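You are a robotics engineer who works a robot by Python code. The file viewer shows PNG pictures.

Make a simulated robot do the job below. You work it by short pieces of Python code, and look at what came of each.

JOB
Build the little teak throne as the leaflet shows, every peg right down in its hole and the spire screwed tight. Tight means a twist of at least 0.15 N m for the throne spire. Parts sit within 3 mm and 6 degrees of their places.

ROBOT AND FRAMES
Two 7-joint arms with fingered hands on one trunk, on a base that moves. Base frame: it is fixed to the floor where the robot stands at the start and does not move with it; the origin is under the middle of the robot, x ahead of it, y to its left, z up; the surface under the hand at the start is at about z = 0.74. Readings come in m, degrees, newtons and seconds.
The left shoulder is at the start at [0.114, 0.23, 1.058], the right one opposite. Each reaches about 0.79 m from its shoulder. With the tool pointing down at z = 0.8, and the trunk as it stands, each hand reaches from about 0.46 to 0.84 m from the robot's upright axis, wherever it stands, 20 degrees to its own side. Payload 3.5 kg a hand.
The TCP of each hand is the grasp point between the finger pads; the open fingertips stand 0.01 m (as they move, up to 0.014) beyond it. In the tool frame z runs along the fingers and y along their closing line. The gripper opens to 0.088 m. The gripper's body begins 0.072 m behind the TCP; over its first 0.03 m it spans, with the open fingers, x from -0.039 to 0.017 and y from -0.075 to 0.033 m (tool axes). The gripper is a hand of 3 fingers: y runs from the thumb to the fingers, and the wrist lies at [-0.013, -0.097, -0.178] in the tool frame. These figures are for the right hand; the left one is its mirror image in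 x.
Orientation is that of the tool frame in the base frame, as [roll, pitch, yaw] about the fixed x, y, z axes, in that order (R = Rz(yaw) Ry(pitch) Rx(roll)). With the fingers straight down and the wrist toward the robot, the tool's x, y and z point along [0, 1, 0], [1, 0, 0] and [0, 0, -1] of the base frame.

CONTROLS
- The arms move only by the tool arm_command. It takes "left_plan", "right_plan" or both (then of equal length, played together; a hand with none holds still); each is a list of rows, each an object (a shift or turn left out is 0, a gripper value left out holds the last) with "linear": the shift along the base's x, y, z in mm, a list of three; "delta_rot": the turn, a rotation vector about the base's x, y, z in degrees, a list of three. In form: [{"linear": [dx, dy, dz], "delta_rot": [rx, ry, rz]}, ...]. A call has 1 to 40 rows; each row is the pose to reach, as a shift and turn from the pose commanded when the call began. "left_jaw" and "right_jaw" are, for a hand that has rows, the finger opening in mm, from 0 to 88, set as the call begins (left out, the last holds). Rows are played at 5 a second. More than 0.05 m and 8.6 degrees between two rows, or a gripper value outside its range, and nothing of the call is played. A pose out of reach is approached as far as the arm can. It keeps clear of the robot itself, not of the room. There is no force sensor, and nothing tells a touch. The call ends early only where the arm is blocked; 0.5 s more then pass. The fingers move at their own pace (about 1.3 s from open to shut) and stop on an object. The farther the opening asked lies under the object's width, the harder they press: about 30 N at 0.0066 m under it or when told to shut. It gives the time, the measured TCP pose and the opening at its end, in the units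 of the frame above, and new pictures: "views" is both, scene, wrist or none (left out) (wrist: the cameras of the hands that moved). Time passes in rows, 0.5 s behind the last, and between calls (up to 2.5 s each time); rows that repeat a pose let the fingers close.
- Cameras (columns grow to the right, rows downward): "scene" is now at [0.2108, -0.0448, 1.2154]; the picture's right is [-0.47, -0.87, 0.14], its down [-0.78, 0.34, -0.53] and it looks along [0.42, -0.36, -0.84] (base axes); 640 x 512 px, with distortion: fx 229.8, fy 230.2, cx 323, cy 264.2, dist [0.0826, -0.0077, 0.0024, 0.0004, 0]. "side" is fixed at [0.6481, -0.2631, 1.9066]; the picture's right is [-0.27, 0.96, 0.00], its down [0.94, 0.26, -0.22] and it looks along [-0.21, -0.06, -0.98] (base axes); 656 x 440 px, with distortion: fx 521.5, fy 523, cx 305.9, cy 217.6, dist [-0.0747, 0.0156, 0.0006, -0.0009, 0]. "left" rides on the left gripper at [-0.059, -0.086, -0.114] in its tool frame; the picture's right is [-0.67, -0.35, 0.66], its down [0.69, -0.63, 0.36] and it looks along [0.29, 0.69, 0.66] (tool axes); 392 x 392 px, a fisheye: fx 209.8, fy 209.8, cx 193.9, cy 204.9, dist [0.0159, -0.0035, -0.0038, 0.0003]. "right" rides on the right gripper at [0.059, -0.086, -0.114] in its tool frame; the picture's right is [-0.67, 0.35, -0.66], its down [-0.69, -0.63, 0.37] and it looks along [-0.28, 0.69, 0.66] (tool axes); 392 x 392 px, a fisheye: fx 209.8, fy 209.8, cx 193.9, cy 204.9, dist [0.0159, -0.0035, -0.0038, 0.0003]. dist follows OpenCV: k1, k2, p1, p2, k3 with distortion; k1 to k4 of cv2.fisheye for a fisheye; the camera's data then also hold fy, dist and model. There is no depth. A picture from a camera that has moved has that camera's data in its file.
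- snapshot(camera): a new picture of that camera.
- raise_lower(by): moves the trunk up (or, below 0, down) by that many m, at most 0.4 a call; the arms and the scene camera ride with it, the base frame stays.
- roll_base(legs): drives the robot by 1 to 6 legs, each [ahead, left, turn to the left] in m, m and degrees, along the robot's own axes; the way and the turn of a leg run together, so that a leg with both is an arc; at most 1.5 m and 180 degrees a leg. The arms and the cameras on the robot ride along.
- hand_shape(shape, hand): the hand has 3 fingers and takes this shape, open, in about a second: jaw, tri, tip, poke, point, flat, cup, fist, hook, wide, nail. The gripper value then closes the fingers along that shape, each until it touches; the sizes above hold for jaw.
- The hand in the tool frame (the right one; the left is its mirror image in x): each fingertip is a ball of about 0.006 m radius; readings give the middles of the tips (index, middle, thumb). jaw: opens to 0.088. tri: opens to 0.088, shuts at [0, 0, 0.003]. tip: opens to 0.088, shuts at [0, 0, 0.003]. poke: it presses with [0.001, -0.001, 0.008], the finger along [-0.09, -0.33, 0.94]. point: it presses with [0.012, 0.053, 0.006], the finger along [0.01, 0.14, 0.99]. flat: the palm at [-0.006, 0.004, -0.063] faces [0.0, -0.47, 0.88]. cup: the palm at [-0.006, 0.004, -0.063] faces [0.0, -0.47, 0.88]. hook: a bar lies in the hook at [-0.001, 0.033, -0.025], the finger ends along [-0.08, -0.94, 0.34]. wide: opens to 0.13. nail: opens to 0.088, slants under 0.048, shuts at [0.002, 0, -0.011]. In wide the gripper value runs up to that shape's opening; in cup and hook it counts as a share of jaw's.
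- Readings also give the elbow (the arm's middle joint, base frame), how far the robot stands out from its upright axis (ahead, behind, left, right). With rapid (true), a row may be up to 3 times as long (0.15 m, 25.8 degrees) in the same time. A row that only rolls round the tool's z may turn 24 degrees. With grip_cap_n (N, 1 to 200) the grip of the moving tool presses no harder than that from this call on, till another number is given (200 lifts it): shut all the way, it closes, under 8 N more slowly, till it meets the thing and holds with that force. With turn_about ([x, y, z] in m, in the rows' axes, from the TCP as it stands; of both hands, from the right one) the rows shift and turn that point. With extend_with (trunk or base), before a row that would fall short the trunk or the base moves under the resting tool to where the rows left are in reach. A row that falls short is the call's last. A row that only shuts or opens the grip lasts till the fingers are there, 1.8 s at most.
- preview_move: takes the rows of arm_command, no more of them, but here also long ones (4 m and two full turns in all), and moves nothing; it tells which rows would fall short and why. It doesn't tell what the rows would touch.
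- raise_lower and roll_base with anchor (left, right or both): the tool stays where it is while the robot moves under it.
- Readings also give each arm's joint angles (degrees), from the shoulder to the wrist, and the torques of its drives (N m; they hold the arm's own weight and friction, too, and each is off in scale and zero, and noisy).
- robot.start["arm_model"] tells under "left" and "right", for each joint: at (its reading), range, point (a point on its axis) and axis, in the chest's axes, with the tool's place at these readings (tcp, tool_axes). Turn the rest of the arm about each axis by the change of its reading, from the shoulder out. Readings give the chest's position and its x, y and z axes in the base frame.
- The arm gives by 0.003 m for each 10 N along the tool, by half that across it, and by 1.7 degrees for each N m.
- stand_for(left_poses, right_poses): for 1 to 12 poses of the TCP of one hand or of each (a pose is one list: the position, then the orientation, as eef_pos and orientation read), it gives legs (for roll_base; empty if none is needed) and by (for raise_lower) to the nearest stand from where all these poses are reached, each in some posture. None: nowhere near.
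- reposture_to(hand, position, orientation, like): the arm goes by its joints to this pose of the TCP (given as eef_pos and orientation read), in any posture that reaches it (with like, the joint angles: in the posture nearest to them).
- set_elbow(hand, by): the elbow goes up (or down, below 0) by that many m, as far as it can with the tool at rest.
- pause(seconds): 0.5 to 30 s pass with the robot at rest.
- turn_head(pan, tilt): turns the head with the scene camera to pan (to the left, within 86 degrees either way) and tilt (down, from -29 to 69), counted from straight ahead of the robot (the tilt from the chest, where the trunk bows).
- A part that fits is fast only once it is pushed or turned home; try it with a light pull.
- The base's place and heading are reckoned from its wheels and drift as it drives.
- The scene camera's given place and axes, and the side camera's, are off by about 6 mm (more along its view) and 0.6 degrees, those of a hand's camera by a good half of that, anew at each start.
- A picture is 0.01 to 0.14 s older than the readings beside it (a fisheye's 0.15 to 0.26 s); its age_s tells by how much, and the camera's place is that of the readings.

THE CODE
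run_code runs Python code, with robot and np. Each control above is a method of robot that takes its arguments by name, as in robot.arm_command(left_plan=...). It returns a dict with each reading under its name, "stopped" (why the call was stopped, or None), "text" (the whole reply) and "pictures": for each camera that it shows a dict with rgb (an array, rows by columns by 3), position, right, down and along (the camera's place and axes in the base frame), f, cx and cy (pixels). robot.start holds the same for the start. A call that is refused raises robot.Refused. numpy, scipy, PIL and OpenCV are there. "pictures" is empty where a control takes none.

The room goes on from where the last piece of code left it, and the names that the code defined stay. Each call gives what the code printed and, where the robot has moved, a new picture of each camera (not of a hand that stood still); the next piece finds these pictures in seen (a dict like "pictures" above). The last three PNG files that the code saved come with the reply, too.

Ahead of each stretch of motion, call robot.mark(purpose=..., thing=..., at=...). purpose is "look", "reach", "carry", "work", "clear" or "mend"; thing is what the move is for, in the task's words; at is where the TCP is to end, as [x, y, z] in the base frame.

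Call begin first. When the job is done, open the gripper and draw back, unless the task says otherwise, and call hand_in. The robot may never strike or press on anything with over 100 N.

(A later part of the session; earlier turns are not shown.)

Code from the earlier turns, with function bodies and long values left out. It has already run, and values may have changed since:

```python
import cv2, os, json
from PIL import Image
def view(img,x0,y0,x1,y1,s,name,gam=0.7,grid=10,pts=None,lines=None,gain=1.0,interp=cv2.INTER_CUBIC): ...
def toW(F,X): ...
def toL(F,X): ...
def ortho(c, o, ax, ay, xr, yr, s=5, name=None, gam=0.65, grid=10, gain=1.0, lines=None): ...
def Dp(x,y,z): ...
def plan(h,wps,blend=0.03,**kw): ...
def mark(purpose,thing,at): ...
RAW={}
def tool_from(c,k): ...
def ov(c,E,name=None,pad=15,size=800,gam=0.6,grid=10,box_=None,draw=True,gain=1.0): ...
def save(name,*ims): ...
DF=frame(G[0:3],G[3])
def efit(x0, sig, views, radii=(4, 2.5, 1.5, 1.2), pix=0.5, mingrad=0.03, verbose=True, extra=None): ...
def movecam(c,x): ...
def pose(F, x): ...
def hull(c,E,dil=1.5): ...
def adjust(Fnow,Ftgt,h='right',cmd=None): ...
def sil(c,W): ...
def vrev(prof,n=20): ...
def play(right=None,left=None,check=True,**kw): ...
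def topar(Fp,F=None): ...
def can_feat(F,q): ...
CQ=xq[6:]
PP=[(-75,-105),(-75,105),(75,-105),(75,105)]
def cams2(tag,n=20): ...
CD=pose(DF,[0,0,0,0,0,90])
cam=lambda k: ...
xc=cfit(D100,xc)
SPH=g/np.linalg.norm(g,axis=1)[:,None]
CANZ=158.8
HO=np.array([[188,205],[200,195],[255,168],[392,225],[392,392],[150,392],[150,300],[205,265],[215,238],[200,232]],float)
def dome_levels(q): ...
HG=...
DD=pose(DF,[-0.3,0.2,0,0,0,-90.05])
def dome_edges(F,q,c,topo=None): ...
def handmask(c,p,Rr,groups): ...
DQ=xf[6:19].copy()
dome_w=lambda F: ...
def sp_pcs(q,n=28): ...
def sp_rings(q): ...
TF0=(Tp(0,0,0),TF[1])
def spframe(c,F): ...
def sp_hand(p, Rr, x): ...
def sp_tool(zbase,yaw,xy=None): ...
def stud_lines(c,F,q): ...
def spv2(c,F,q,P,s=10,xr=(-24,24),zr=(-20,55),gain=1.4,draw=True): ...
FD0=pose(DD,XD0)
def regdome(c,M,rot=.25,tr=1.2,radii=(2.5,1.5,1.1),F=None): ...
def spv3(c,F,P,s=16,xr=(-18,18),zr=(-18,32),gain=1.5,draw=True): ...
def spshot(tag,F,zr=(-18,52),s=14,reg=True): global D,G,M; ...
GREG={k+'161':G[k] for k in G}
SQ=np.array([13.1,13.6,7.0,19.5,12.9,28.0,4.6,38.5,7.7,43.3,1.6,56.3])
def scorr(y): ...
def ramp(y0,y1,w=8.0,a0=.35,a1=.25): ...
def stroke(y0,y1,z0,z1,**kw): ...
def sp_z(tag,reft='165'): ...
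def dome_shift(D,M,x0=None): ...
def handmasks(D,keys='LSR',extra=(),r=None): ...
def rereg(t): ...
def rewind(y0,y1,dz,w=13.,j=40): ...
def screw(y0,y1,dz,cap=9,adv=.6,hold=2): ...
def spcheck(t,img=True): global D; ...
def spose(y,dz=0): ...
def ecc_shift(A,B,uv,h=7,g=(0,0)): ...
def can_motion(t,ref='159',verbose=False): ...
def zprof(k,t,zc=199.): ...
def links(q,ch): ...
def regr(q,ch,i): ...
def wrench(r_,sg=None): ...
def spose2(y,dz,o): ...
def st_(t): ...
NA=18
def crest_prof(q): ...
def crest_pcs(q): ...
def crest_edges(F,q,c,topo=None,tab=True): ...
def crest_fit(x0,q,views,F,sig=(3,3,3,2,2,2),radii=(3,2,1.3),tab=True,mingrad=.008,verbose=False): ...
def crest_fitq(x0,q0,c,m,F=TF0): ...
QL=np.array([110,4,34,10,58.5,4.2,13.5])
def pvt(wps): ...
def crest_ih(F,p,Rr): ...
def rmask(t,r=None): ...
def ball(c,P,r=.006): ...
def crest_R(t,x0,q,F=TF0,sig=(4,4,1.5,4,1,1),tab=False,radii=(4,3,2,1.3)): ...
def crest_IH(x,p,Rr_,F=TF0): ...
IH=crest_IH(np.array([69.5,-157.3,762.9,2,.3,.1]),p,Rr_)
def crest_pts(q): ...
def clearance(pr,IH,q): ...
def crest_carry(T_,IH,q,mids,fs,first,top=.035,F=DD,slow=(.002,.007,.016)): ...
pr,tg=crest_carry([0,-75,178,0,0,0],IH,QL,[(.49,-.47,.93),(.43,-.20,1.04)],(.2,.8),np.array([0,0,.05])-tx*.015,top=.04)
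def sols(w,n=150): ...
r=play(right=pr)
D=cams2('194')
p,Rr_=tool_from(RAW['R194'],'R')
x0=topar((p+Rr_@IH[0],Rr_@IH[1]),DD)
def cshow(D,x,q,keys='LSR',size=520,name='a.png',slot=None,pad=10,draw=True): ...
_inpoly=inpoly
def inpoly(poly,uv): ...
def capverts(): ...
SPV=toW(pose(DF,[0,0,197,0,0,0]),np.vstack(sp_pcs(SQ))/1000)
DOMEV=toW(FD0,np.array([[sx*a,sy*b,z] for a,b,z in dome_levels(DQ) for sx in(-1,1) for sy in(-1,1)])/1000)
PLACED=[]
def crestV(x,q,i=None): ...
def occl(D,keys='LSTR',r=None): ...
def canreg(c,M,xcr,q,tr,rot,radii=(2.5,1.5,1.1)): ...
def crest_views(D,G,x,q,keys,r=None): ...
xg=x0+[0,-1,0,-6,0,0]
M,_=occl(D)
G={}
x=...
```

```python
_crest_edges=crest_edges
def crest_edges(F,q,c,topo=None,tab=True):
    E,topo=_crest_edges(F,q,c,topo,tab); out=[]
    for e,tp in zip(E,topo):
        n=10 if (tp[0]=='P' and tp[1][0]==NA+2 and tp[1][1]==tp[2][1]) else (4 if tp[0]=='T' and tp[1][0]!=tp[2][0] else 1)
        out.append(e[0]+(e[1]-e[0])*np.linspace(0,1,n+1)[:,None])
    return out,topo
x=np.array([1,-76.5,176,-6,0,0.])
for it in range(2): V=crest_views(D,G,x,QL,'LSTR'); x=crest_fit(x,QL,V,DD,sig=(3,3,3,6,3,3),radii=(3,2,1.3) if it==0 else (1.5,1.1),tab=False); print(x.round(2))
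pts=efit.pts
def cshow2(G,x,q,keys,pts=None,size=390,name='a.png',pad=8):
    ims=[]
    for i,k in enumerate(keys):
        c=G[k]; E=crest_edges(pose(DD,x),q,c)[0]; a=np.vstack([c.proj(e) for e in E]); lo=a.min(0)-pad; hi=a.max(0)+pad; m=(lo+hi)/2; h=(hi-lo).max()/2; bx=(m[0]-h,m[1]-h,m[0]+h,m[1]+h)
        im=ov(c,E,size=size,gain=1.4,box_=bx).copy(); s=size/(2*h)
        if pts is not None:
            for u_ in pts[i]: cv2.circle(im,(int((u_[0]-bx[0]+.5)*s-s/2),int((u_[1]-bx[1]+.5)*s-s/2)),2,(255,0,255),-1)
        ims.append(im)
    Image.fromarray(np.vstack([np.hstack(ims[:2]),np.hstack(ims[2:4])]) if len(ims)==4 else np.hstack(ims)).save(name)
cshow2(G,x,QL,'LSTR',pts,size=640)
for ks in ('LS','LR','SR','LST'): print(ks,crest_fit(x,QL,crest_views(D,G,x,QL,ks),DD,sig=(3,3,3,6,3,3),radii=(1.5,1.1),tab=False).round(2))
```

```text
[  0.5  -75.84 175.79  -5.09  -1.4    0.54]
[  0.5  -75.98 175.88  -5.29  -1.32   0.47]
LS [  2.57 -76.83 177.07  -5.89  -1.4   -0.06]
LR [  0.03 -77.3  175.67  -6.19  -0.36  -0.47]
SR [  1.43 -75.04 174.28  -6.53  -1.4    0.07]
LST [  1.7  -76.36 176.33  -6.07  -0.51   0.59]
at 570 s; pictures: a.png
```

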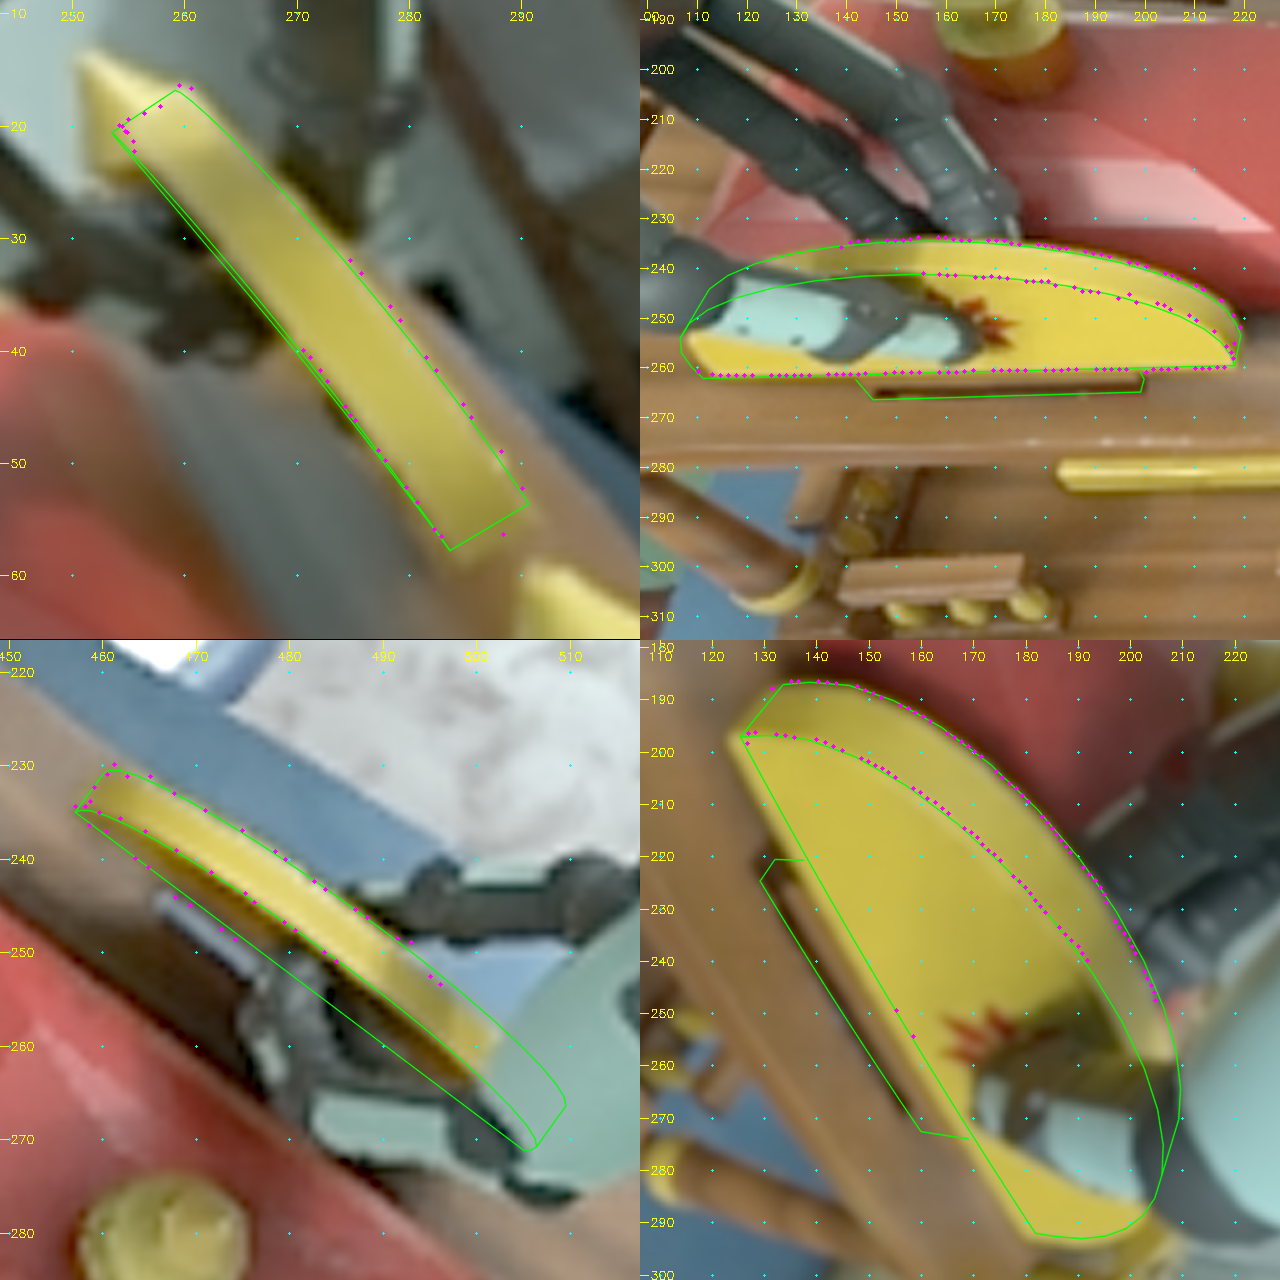

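```python
def crest_fit2(x0,q0,V,radii,sq=(1,2,2,.7)):
    def mk(c):
        topo=crest_edges(pose(DD,x0),q0,c,tab=False)[1]; return lambda x:(c,crest_edges(pose(DD,x[:6]),np.r_[x[6:],q0[4:]],c,topo)[0])
    x=efit(np.r_[x0,q0[:4]],list((3,3,3,6,3,3))+list(sq),[(mk(c),m) for c,m in V],radii=radii,mingrad=.008,verbose=False); return x[:6],np.r_[x[6:],q0[4:]]
q=QL.copy(); q[2]=35.5; x=np.array([1,-76.5,175,-6,0,0.])
for it in range(2): V=crest_views(D,G,x,q,'LSTR'); x,q=crest_fit2(x,q,V,(3,2,1.3) if it==0 else (1.5,1.1)); print(x.round(2),q.round(2))
pts=efit.pts
for ks in ('LS','LR','SR','LST'): print(ks,crest_fit(x,q,crest_views(D,G,x,q,ks),DD,sig=(3,3,3,6,3,3),radii=(1.5,1.1),tab=False).round(2))
Fc=pose(DD,x); o_=toW(Fc,np.array([[0,-.0021,0]]))[0]
Image.fromarray(np.vstack([ortho(G[k],o_,Fc[1][:,0],Fc[1][:,2],(-60,60),(-24,6),s=12,gain=1.6,grid=5) for k in 'SR'])).save('a.png')
cshow2(G,x,q,'LSTR',pts,size=500,name='b.png')
```

```text
[  0.96 -76.05 173.7   -4.88  -1.79   0.65] [110.7    7.37  36.15  10.05  58.5    4.2   13.5 ]
[  1.   -76.36 173.76  -5.55  -1.77   0.57] [110.93   7.41  36.1   10.01  58.5    4.2   13.5 ]
LS [  0.87 -75.88 175.61  -3.17  -0.72   0.33]
LR [  0.95 -76.83 174.06  -4.76  -1.69  -0.11]
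SR [  1.26 -76.14 173.32  -5.98  -1.83   0.41]
LST [  0.28 -75.53 174.95  -3.56  -0.22   0.73]
at 570 s; pictures: a.png, b.png
```

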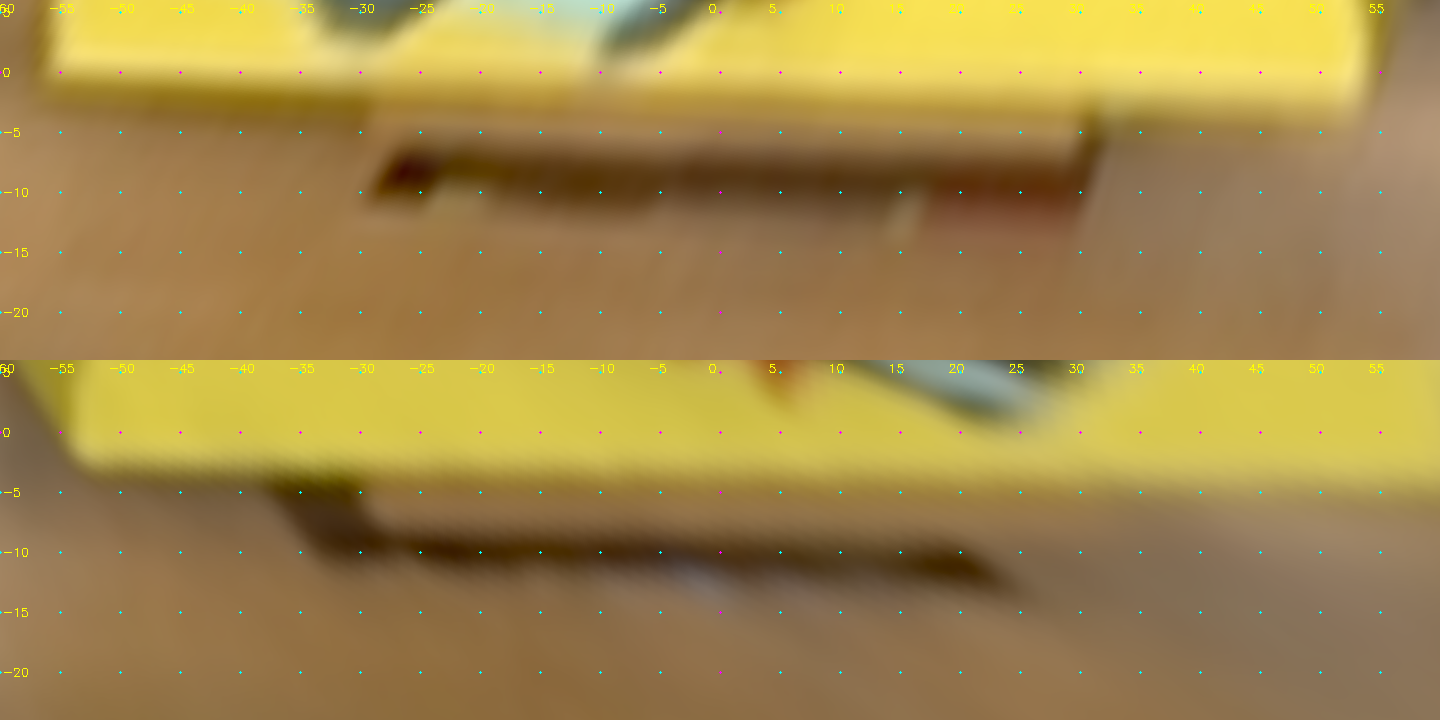

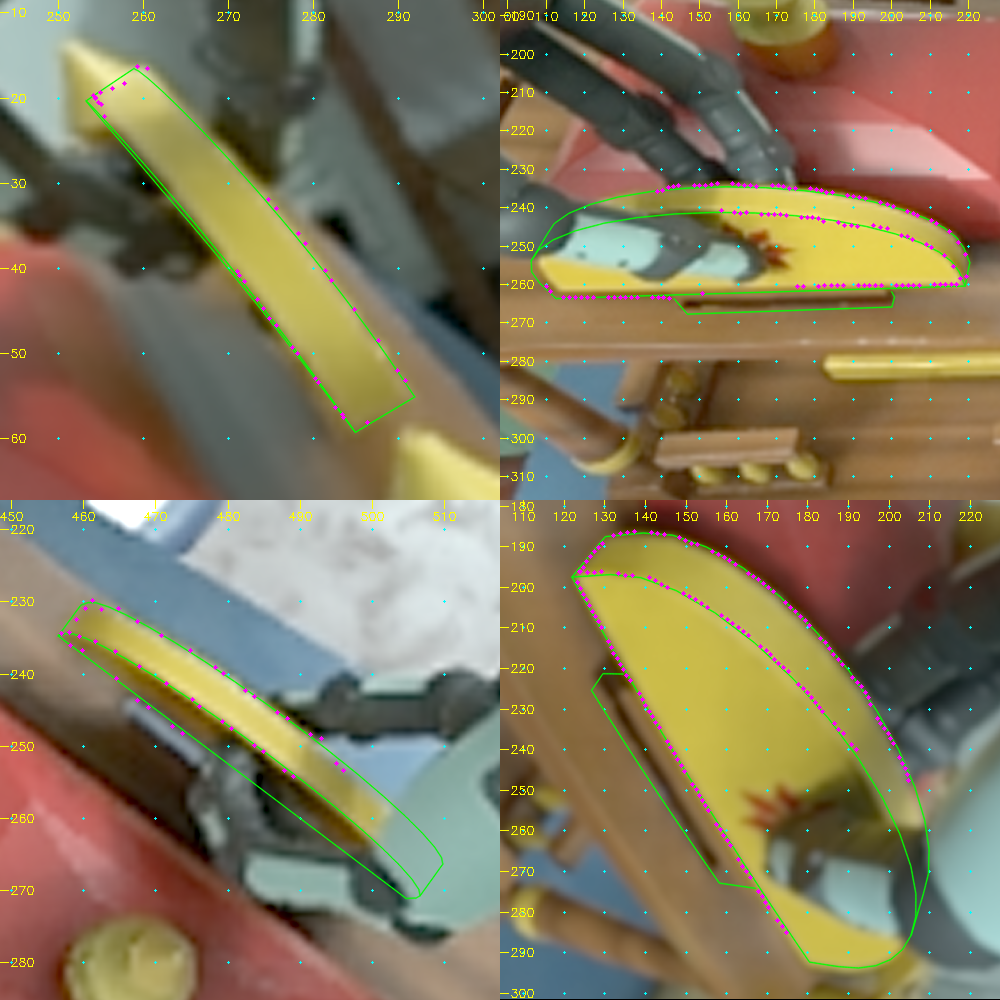

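```python
def facev(c,Fc,q,s=11,gain=1.5,zr=(-12,42),draw=True):
    sg=np.sign(toL(Fc,c.p)[1]); o_=toW(Fc,np.array([[0,sg*q[3]/2000,0]]))[0]; pr_=crest_prof(q)
    return ortho(c,o_,Fc[1][:,0],Fc[1][:,2],(-q[0]/2-8,q[0]/2+8),zr,s=s,gain=gain,grid=5,lines=[np.r_[pr_,pr_[:1]]] if draw else None)
xR=crest_fit(x,q,crest_views(D,G,x,q,'R'),DD,sig=(3,3,3,6,3,3),radii=(1.5,1.1),tab=False); print(xR.round(2))
c=cam('R189'); x9=crest_fit(np.array([71,-154,761,0,0,.5]),q,[(c,[HO])],TF0,sig=(4,4,3,.5,.5,.7),radii=(3,2,1.3),tab=False); print(x9.round(2))
Image.fromarray(np.vstack([facev(G['R'],pose(DD,xR),q),facev(c,pose(TF0,x9),q,gain=2.2)])).save('a.png')
def gray(c):
    o=c.copy(); o.img=np.repeat((c.img@np.array([.3,.59,.11]))[...,None],3,2); return o
Image.fromarray(np.vstack([view(G['S'].img,100,228,226,272,11,None,gam=.8,grid=10),view(gray(G['S']).img,100,228,226,272,11,None,gam=.8,grid=10)])).save('b.png')
```

```text
[  1.48 -76.32 173.33  -5.55  -1.78  -0.16]
[  73.01 -152.05  758.73   -0.13    0.49    1.26]
at 570 s; pictures: a.png, b.png
```

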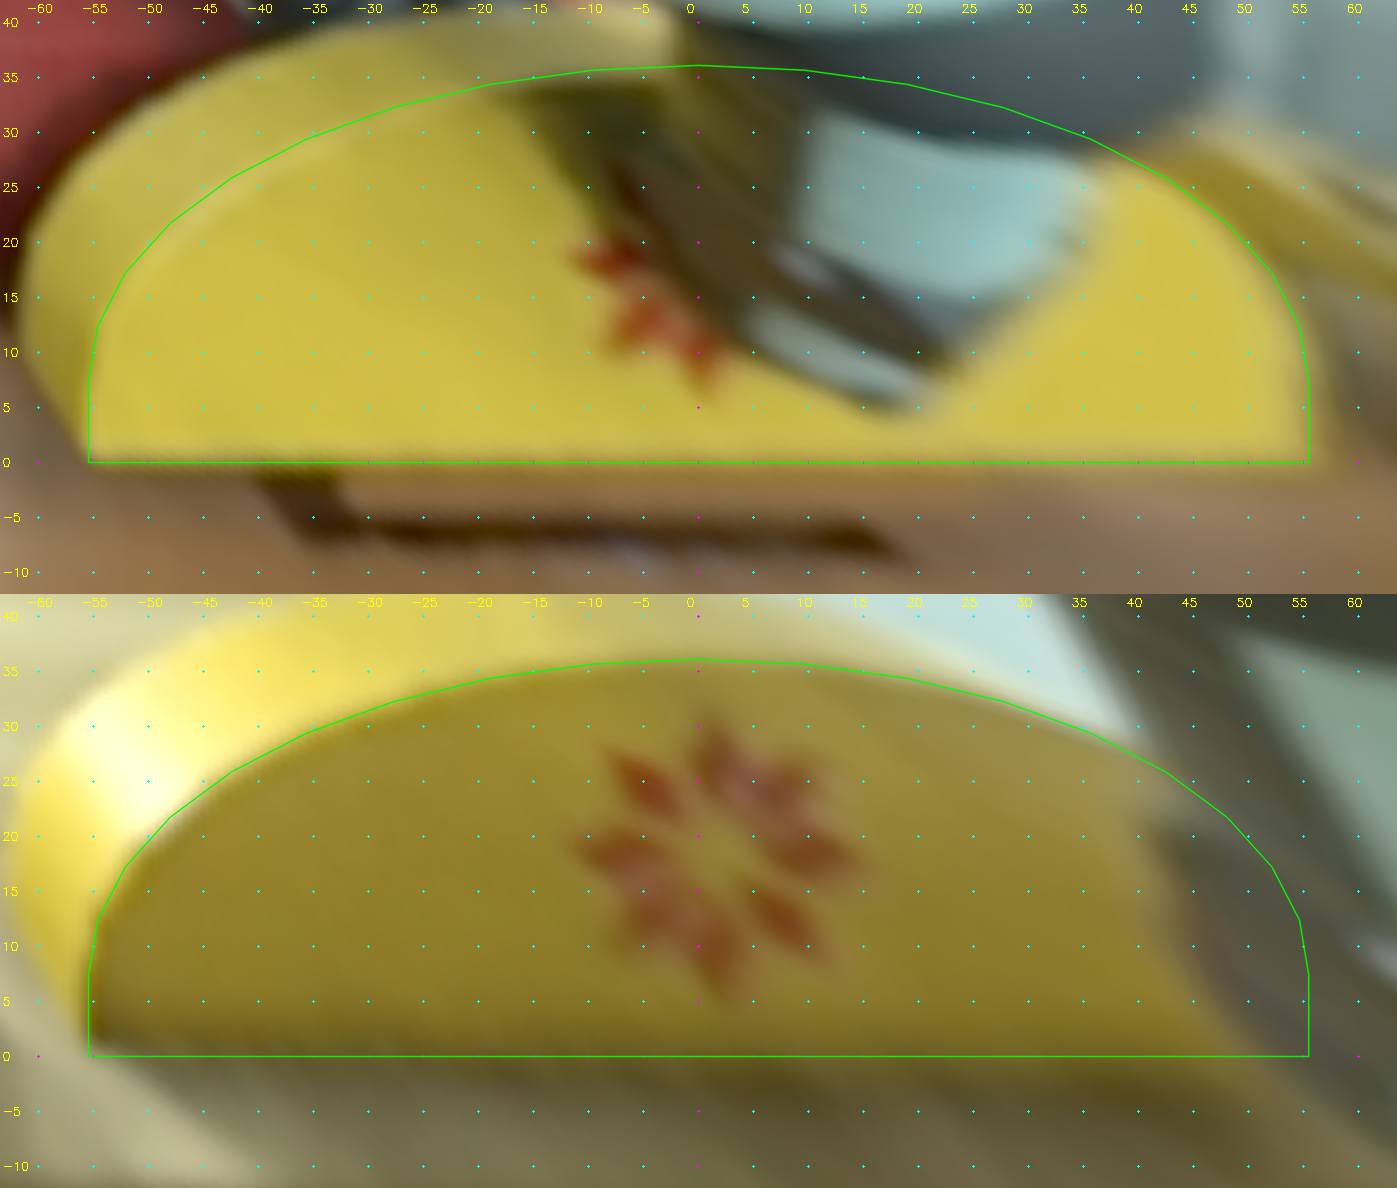

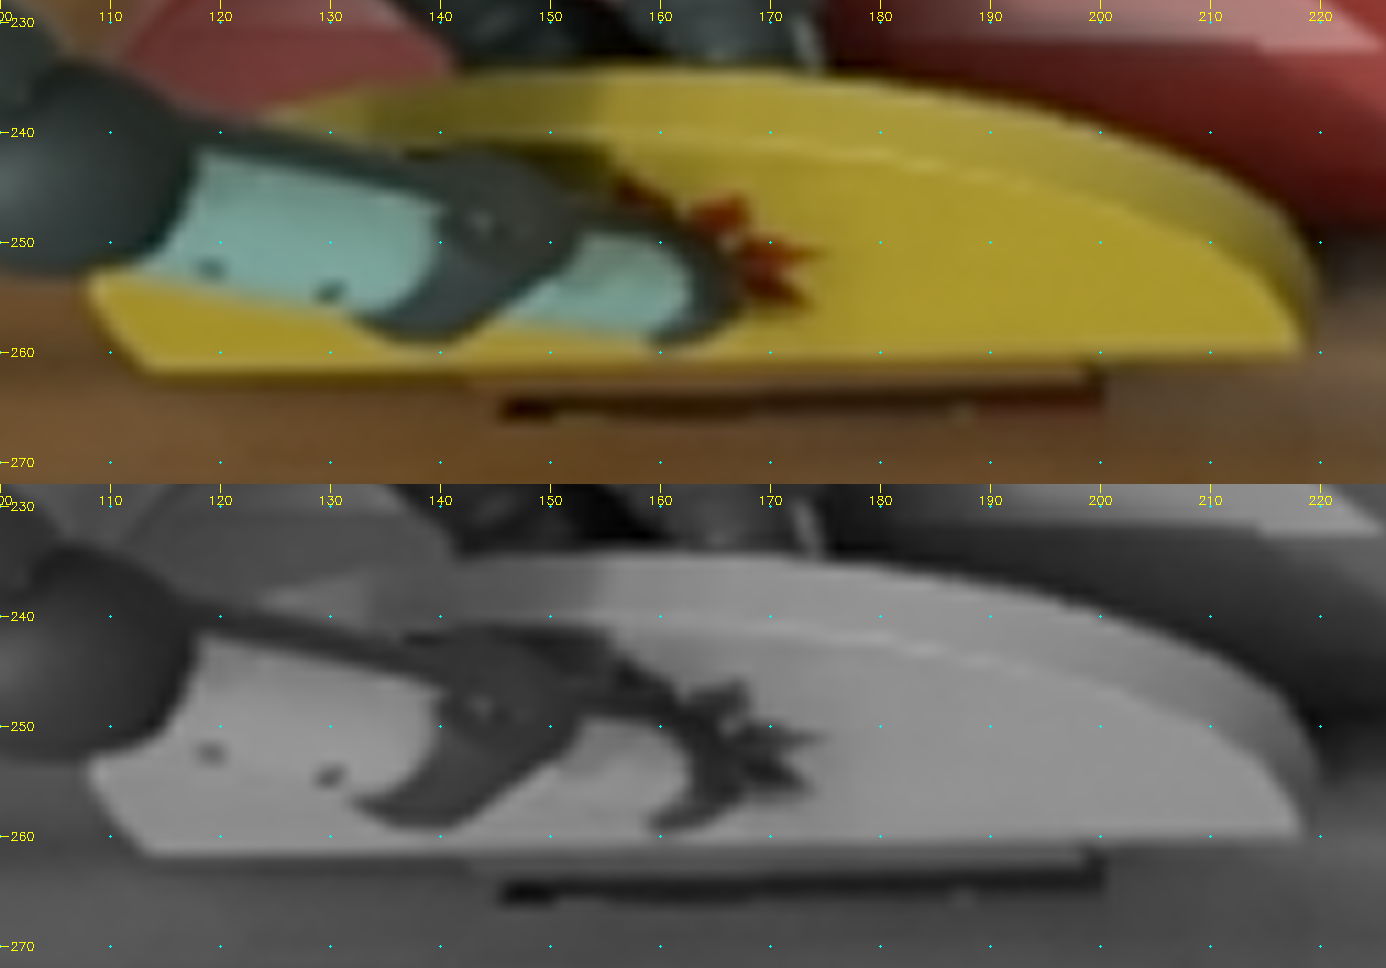

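```python
def crest_topo(F,q,c,tab=False,inner=False):
    topo=_crest_edges(F,q,c,None,tab)[1]
    if inner: return topo
    s=np.sign(toL(F,c.p)[1]); face=abs(toL(F,c.p)[1])*1000>q[3]/2
    far={tp[1][0] for tp in topo if tp[0]=='P' and tp[1][1]==tp[2][1]==-s}
    return [tp for tp in topo if not(face and tp[0]=='P' and tp[1][1]==tp[2][1]==s and tp[1][0] in far)]
def crest_fit(x0,q,views,F,sig=(3,3,3,2,2,2),radii=(3,2,1.3),tab=False,mingrad=.008,verbose=False,inner=False,sq=None):
    def mk(c):
        topo=crest_topo(pose(F,x0[:6]),q,c,tab,inner); return lambda x:(c,crest_edges(pose(F,x[:6]),q if sq is None else x[6:],c,topo)[0])
    return efit(np.r_[x0,q] if sq is not None else x0,list(sig)+(list(sq) if sq is not None else []),[(mk(c),m) for c,m in views],radii=radii,mingrad=mingrad,verbose=verbose)
QL=np.array([110,4.5,34.5,10,58.5,4.2,8.5]); QS=np.array([70,4.5,26.2,10,39,4.2,8.5])
x=np.array([1,-76.3,174.8,-5,-1,0.3])
y=crest_fit(x,QL,crest_views(D,G,x,QL,'LSTR'),DD,sig=(3,3,3,6,3,3),radii=(3,2.2,2,1.5),sq=(1,2,1,.7,.01,.01,.01),verbose=True); pts=efit.pts
x=y[:6]; q=y[6:]
for ks in ('LS','LR','SR','LST','LTR'): print(ks,crest_fit(x,q,crest_views(D,G,x,q,ks),DD,sig=(3,3,3,6,3,3),radii=(2,1.5)).round(2))
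cshow2(G,x,q,'LSTR',pts,size=640)
```

```text
fit [  0.89 -76.35 174.37  -6.48  -1.91   0.59 110.37   5.73  34.91  10.91  58.5    4.2    8.5 ] 
 sd [0.16 0.18 0.26 0.58 0.26 0.18 0.35 0.6  0.36 0.24 0.01 0.01 0.01] [(22, 0.33), (99, 0.42), (27, 0.32), (109, 0.2)]
LS [  0.53 -75.55 175.83  -3.36  -0.31   0.65]
LR [  0.67 -77.04 174.81  -5.78  -1.84  -0.11]
SR [  1.13 -75.66 173.3   -7.16  -1.22   0.94]
LST [  0.22 -75.43 175.54  -3.79  -0.09   0.8 ]
LTR [  0.56 -76.67 174.3   -6.14  -1.15   0.5 ]
at 570 s; pictures: a.png
```

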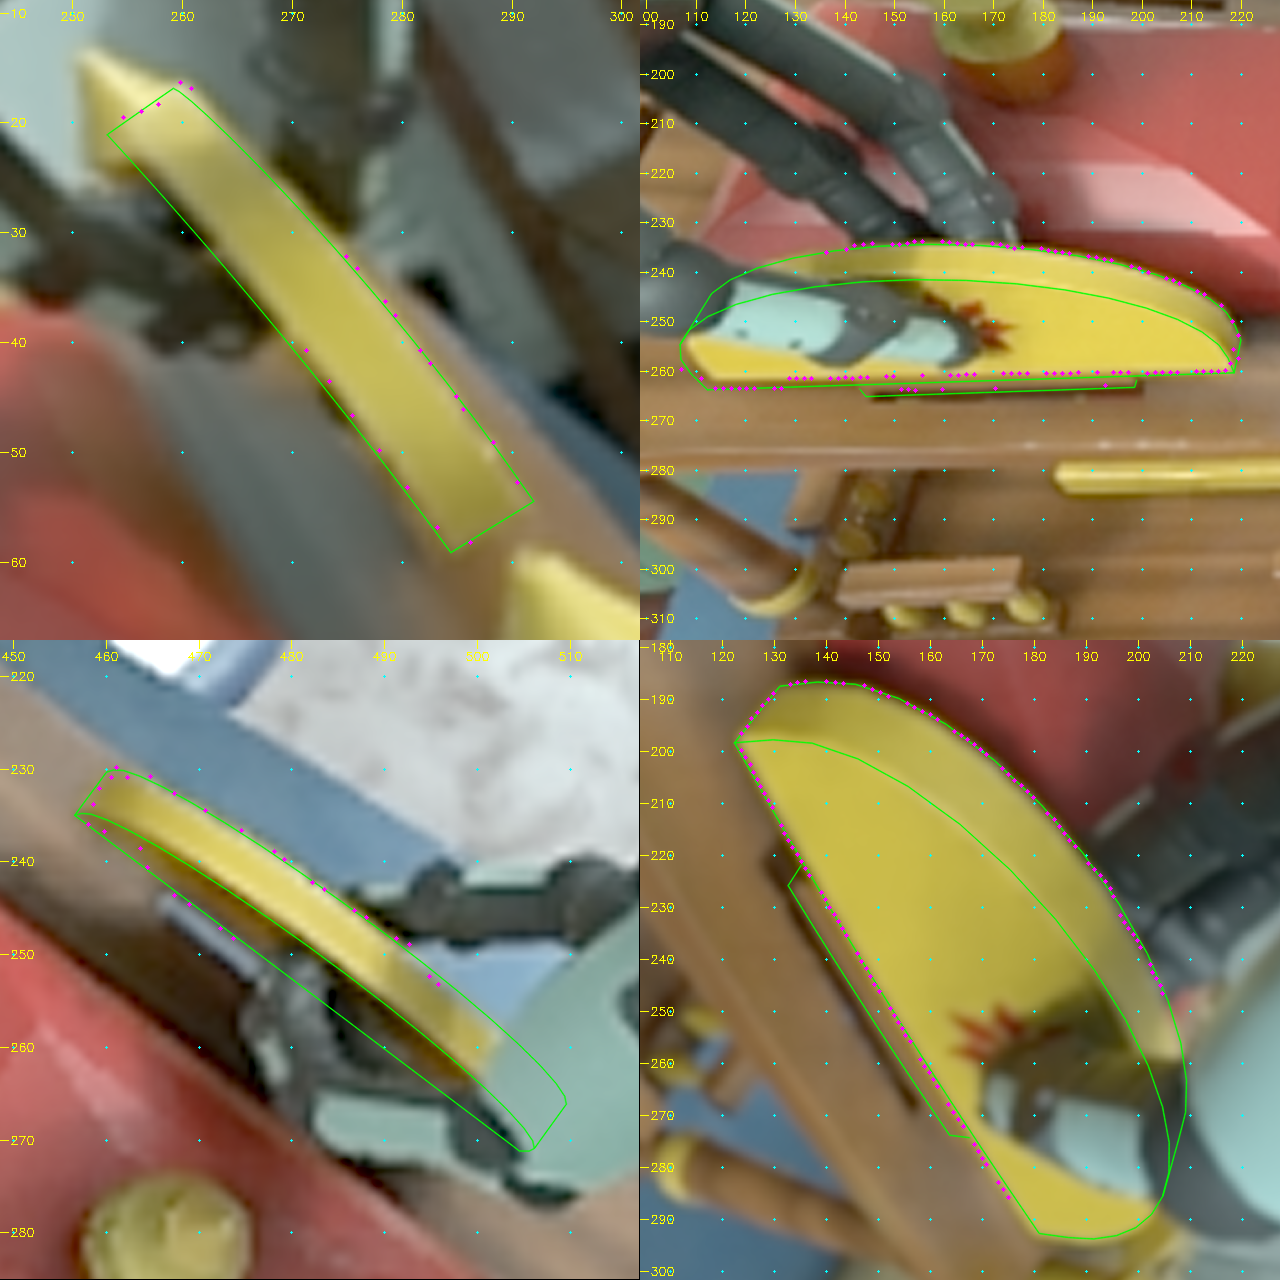

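```python
def regshow(G,keys,boxes,name='a.png',size=760):
    ims=[]
    for k,bx in zip(keys,boxes):
        c=G[k]; E=can_feat(pose(CD,xc),CQ)[4:]+dome_edges(FD0,DQ,c)[0][:-1]+[(e,(255,0,255)) for e in sil(c,[toW((Dp(pp[0],pp[1],CANZ),DF[1]),vrev([(8,0),(8,14)])/1000) for pp in PP])]
        ims.append(ov(c,E,size=size,gain=1.4,box_=bx))
    save(name,*ims)
regshow(G,'RS',[(30,60,290,320),(30,130,290,300)])
regshow(G,'LT',[(190,0,340,130),(395,195,545,365)],name='b.png')
```

```text
at 570 s; pictures: a.png, b.png
```

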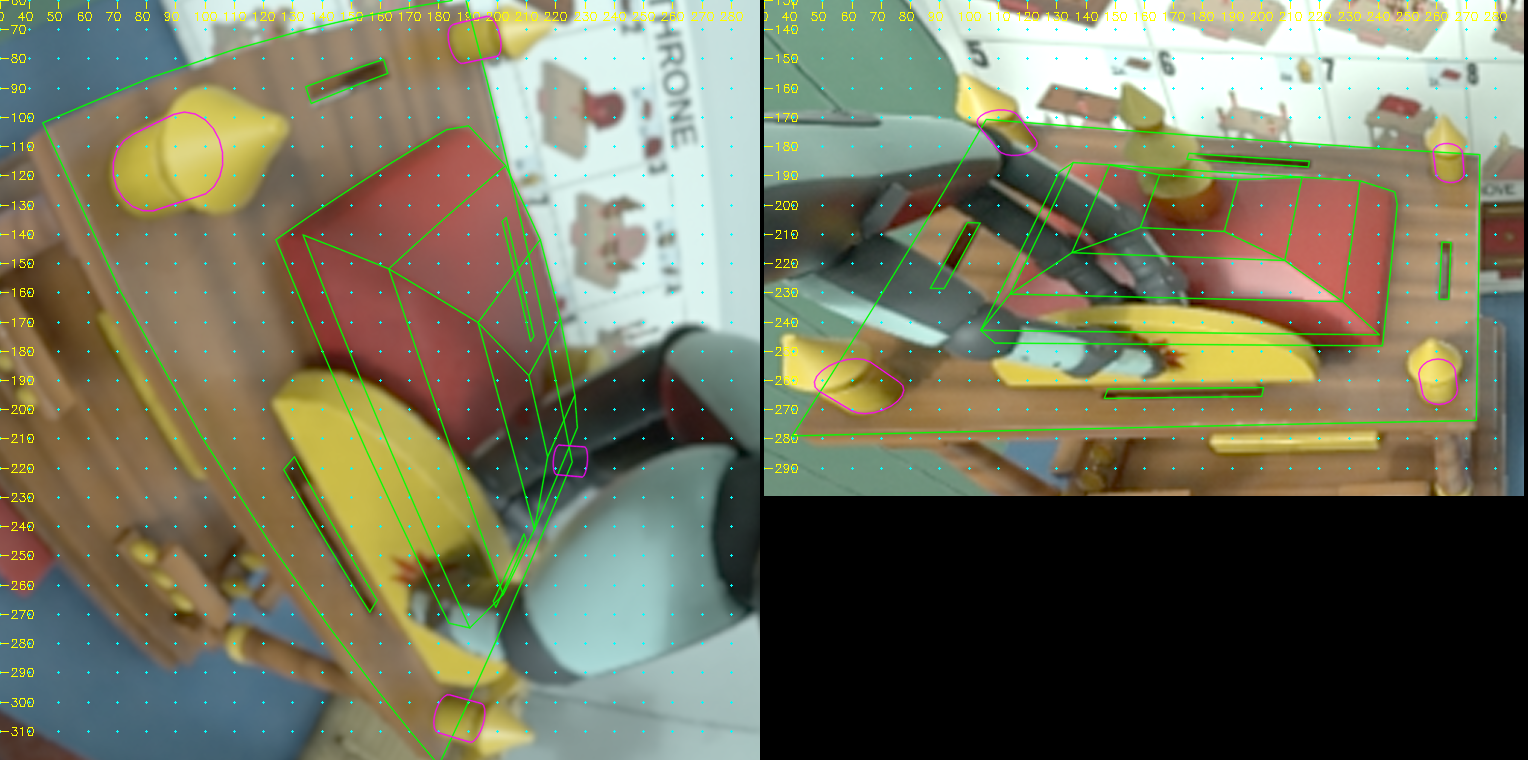

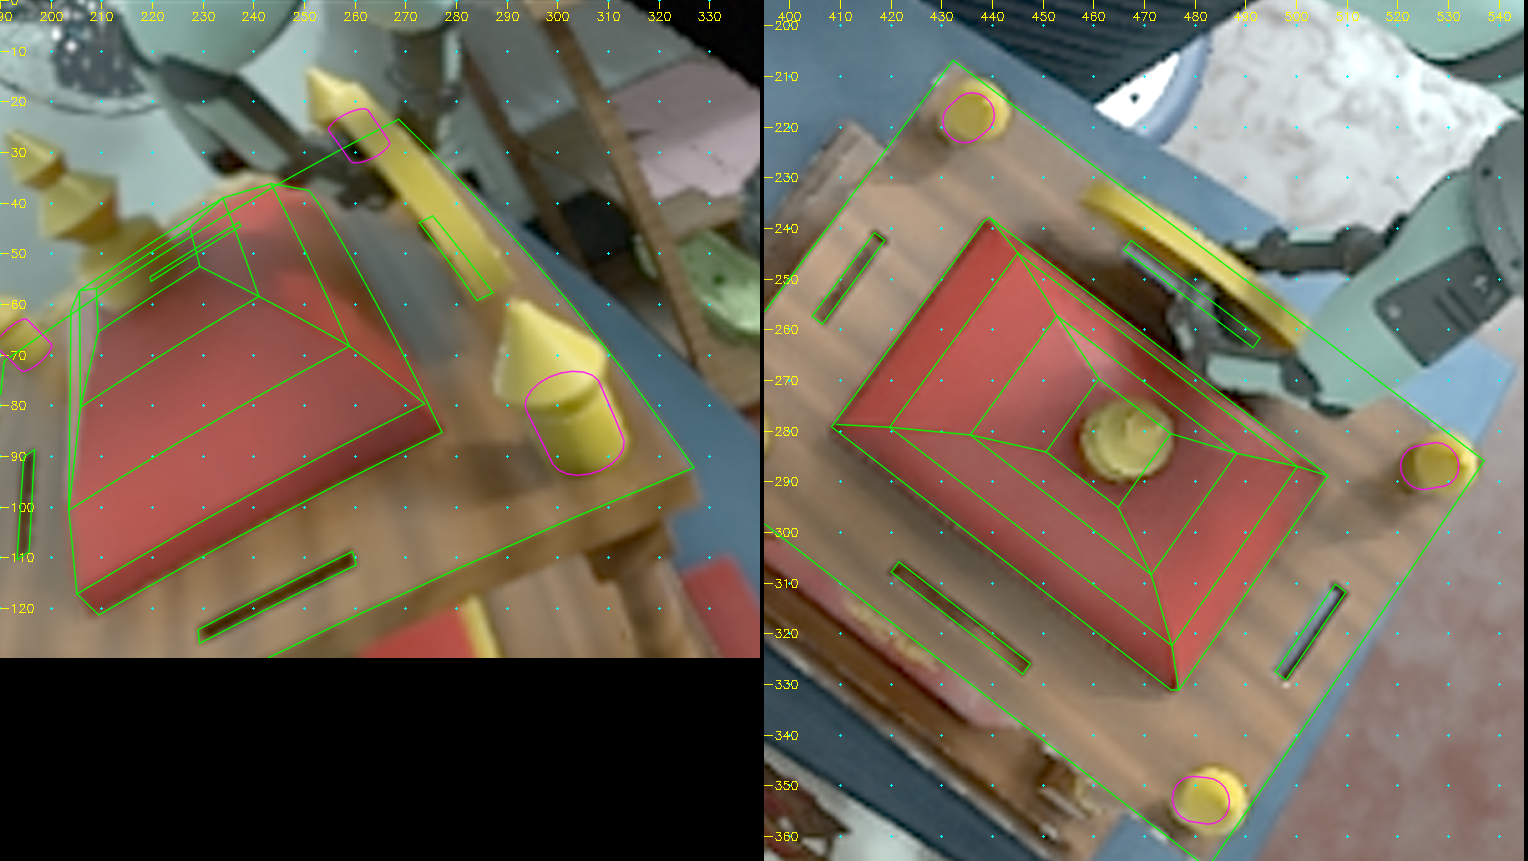

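```python
LAST=robot.pause(seconds=0.5); print(LAST['time'],LAST['right_eef_pos'],LAST['right_fingertips'])
def crest_meas(t,x,q,keys='LSTR',subs=('LS','LR','SR','LST','LTR'),size=500,sq=None,radii=(3,2.2,2,1.5),sig=(3,3,3,6,3,3)):
    global D,G
    D=cams2(t); M,_=occl(D); G={}
    for k,tr,rot in (('L',1,.15),('S',1,.15),('T',1,.05),('R',2,.4)):
        G[k],e=canreg(D[k],M[k],x,q,tr,rot,radii=(3.5,2.5,1.5,1.1) if k=='R' else (2.5,1.5,1.1)); GREG[k+t]=G[k]; print(' reg',k,e.round(2))
    y=crest_fit(np.array(x,float),q,crest_views(D,G,x,q,keys),DD,sig=sig,radii=radii,sq=sq,verbose=True); pts=efit.pts; x=y[:6]
    if sq is not None: q=y[6:]
    for ks in subs: print(' ',ks,crest_fit(x,q,crest_views(D,G,x,q,ks),DD,sig=sig,radii=(2,1.5)).round(2))
    cshow2(G,x,q,keys,pts,size=size); return x
x=crest_meas('195',x,QL,sq=(1,2,1,.7,.01,.01,.01))
for k in 'LSR':
    print(k,ecc_shift(RAW[k+'194'].img,RAW[k+'195'].img,G[k].proj(crestV(x,QL,0)[10])[0],8))
```

```text
570.6 [0.4327, 0.0177, 0.9782] [[0.007, 0.0074, 0.0035], [-0.0072, 0.0063, 0.0024], [-0.0001, -0.0108, 0.0018]]
L 15 [ 0.08  1.87  0.97 -0.24 -0.11 -0.17] 0.09
S 10 [-0.31  0.41  0.11 -0.01 -0.01  0.05] 0.12
 reg L [ 0.06 -0.16  0.19  0.01  0.1   0.1 ]
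 reg S [-0.46 -0.5  -0.36  0.01 -0.1   0.06]
 reg T [ 0.22 -0.06  0.52  0.01 -0.01  0.01]
 reg R [-2.24  1.01  0.04 -0.33 -0.42  0.23]
fit [  1.55 -75.58 174.29  -5.05  -2.18  -0.33 108.43   5.61  35.26  10.63  58.5    4.2    8.5 ] 
 sd [0.15 0.16 0.24 0.5  0.25 0.17 0.32 0.58 0.34 0.22 0.01 0.01 0.01] [(22, 0.07), (95, 0.33), (27, 0.28), (109, 0.16)]
  LS [  1.02 -74.73 174.26  -3.37  -0.89   0.16]
  LR [  1.42 -75.76 174.2   -5.65  -1.9   -0.19]
  SR [  1.47 -75.35 173.95  -5.22  -1.65   0.06]
  LST [  1.21 -75.07 174.67  -3.62  -1.53  -0.28]
  LTR [  1.41 -75.85 174.34  -5.46  -2.07  -0.33]
L (array([-0.6679,  0.1736]), 0.9810783703650612)
S (array([0.27  , 0.3643]), 0.998331297361531)
R (array([ 0.0185, -0.0138]), 0.9990940572589551)
at 571 s; pictures: scene, side, a.png
```

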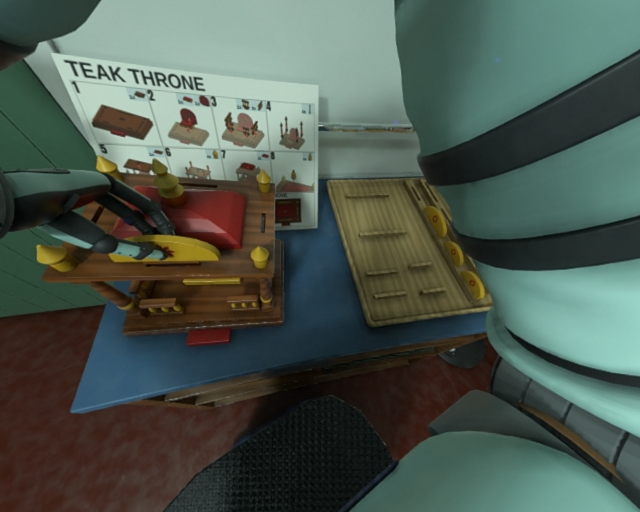

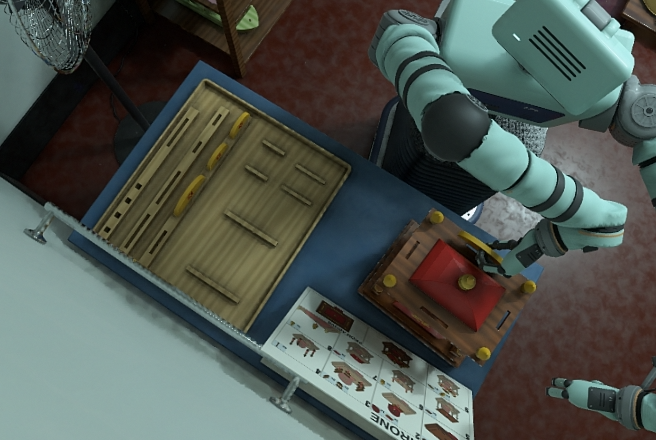

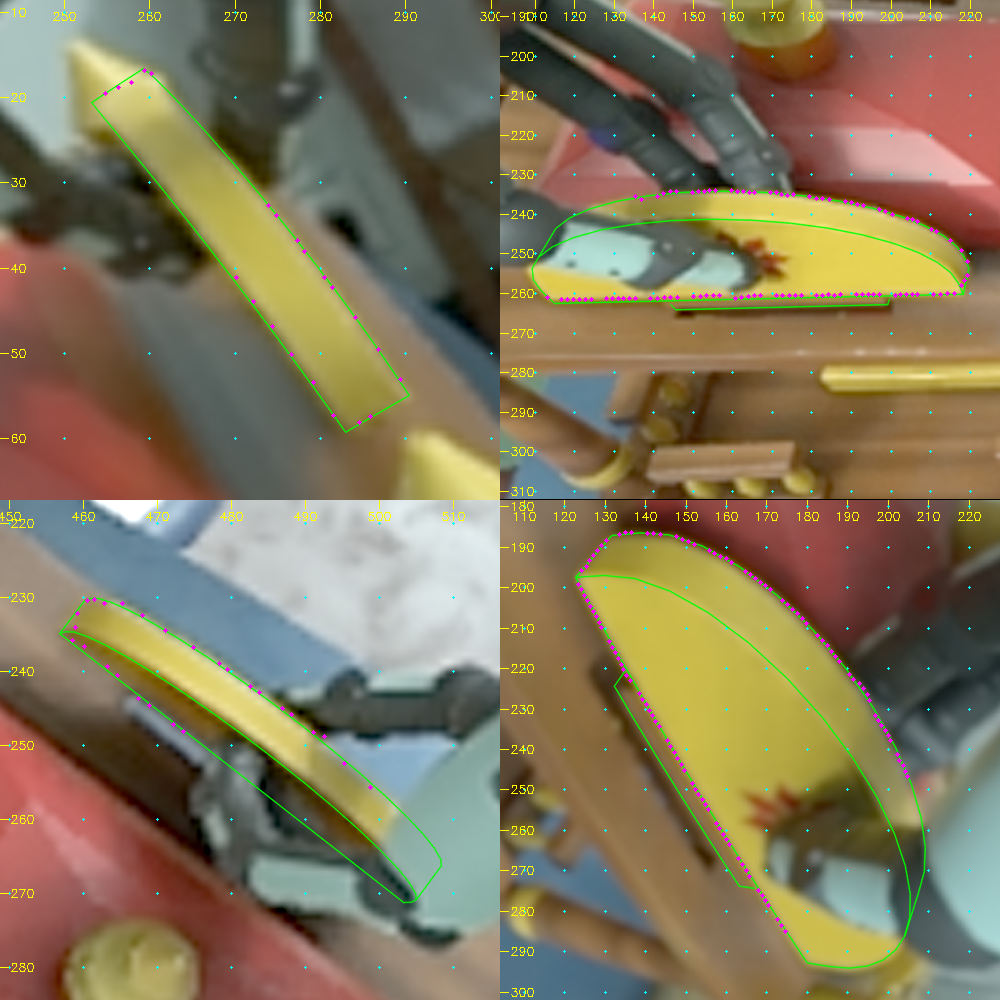

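```python
QL=np.array([109.6,5.3,35,10.5,58.5,4.2,8.5])
TFRONT=np.array([-0.3,-75.02,158.6,0,0,0.])
def tabinfo(x,q,T_):
    Fc=pose(DD,x); Ft=pose(DD,T_); P=toL(Ft,toW(Fc,np.array([[-q[4]/2,0,-q[6]],[q[4]/2,0,-q[6]]])/1000))*1000-[[-q[4]/2,0,0],[q[4]/2,0,0]]
    print('tab corners rel. slot ends (along, across, height): -x',P[0].round(2),' +x',P[1].round(2),'tilt',topar(Fc,Ft)[3:].round(2)); return P
def rel(T_,d): return topar(pose(pose(DD,T_),d),DD)
def crest_trim(x,xt,thing,settle=True,v=.003):
    w=adjust(pose(DD,x),pose(DD,xt)); mark('carry',thing,w[0]); pr=plan('right',[w],v=v,w=2.5,v0=.8,v1=.15)
    return play(right=pr+[w]*(2 if settle else 0))
x=np.array([1.4,-75.5,174.3,-4.9,-1.9,-.25]); tabinfo(x,QL,TFRONT)
xt=rel(TFRONT,[0.8,0,11.7,0,-3,0]); r=crest_trim(x,xt,'long crest')
x=crest_meas('196',xt,QL); tabinfo(x,QL,TFRONT)
```

```text
tab corners rel. slot ends (along, across, height): -x [ 2.   -1.12  6.26]  +x [ 1.96 -1.29  8.21] tilt [-4.9  -1.9  -0.25]
t=572.1 right pos [0.4294 0.0188 0.9743] err [-2.1 -1.1  0.7] rot [ 0.08 -0.12  0.03] w 6.0 tq [10.73, 7.88, 3.6, -3.53, -0.36, -0.29, -0.01] stop None
L 15 [ 0.01  1.68  1.3  -0.18 -0.12 -0.16] 0.08
S 8 [-0.15 -0.08  0.36  0.03  0.01  0.09] 0.1
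 reg L [-0.12  0.33  0.27 -0.02  0.06  0.1 ]
 reg S [-0.15 -0.49 -0.83  0.04 -0.1   0.02]
 reg T [ 0.13 -0.11  0.62  0.01 -0.01  0.01]
 reg R [-1.56  0.83  0.01 -0.27 -0.41  0.22]
fit [  0.27 -76.11 170.84  -0.72  -2.63  -0.1 ] 
 sd [0.13 0.11 0.11 0.25 0.23 0.17] [(20, 0.11), (73, 0.23), (27, 0.2), (111, 0.07)]
  LS [  0.86 -76.41 170.78  -1.18  -3.48  -0.11]
  LR [  0.19 -76.23 170.86  -0.99  -2.56  -0.12]
  SR [ -0.12 -75.88 170.51  -0.77  -1.65   0.72]
  LST [  0.75 -76.2  170.78  -0.71  -3.17  -0.05]
  LTR [  0.21 -76.27 170.92  -0.86  -2.65  -0.2 ]
tab corners rel. slot ends (along, across, height): -x [ 1.   -1.15  2.41]  +x [ 0.93 -1.24  5.09] tilt [-0.72 -2.63 -0.1 ]
at 572 s; pictures: scene, right, side, a.png
```

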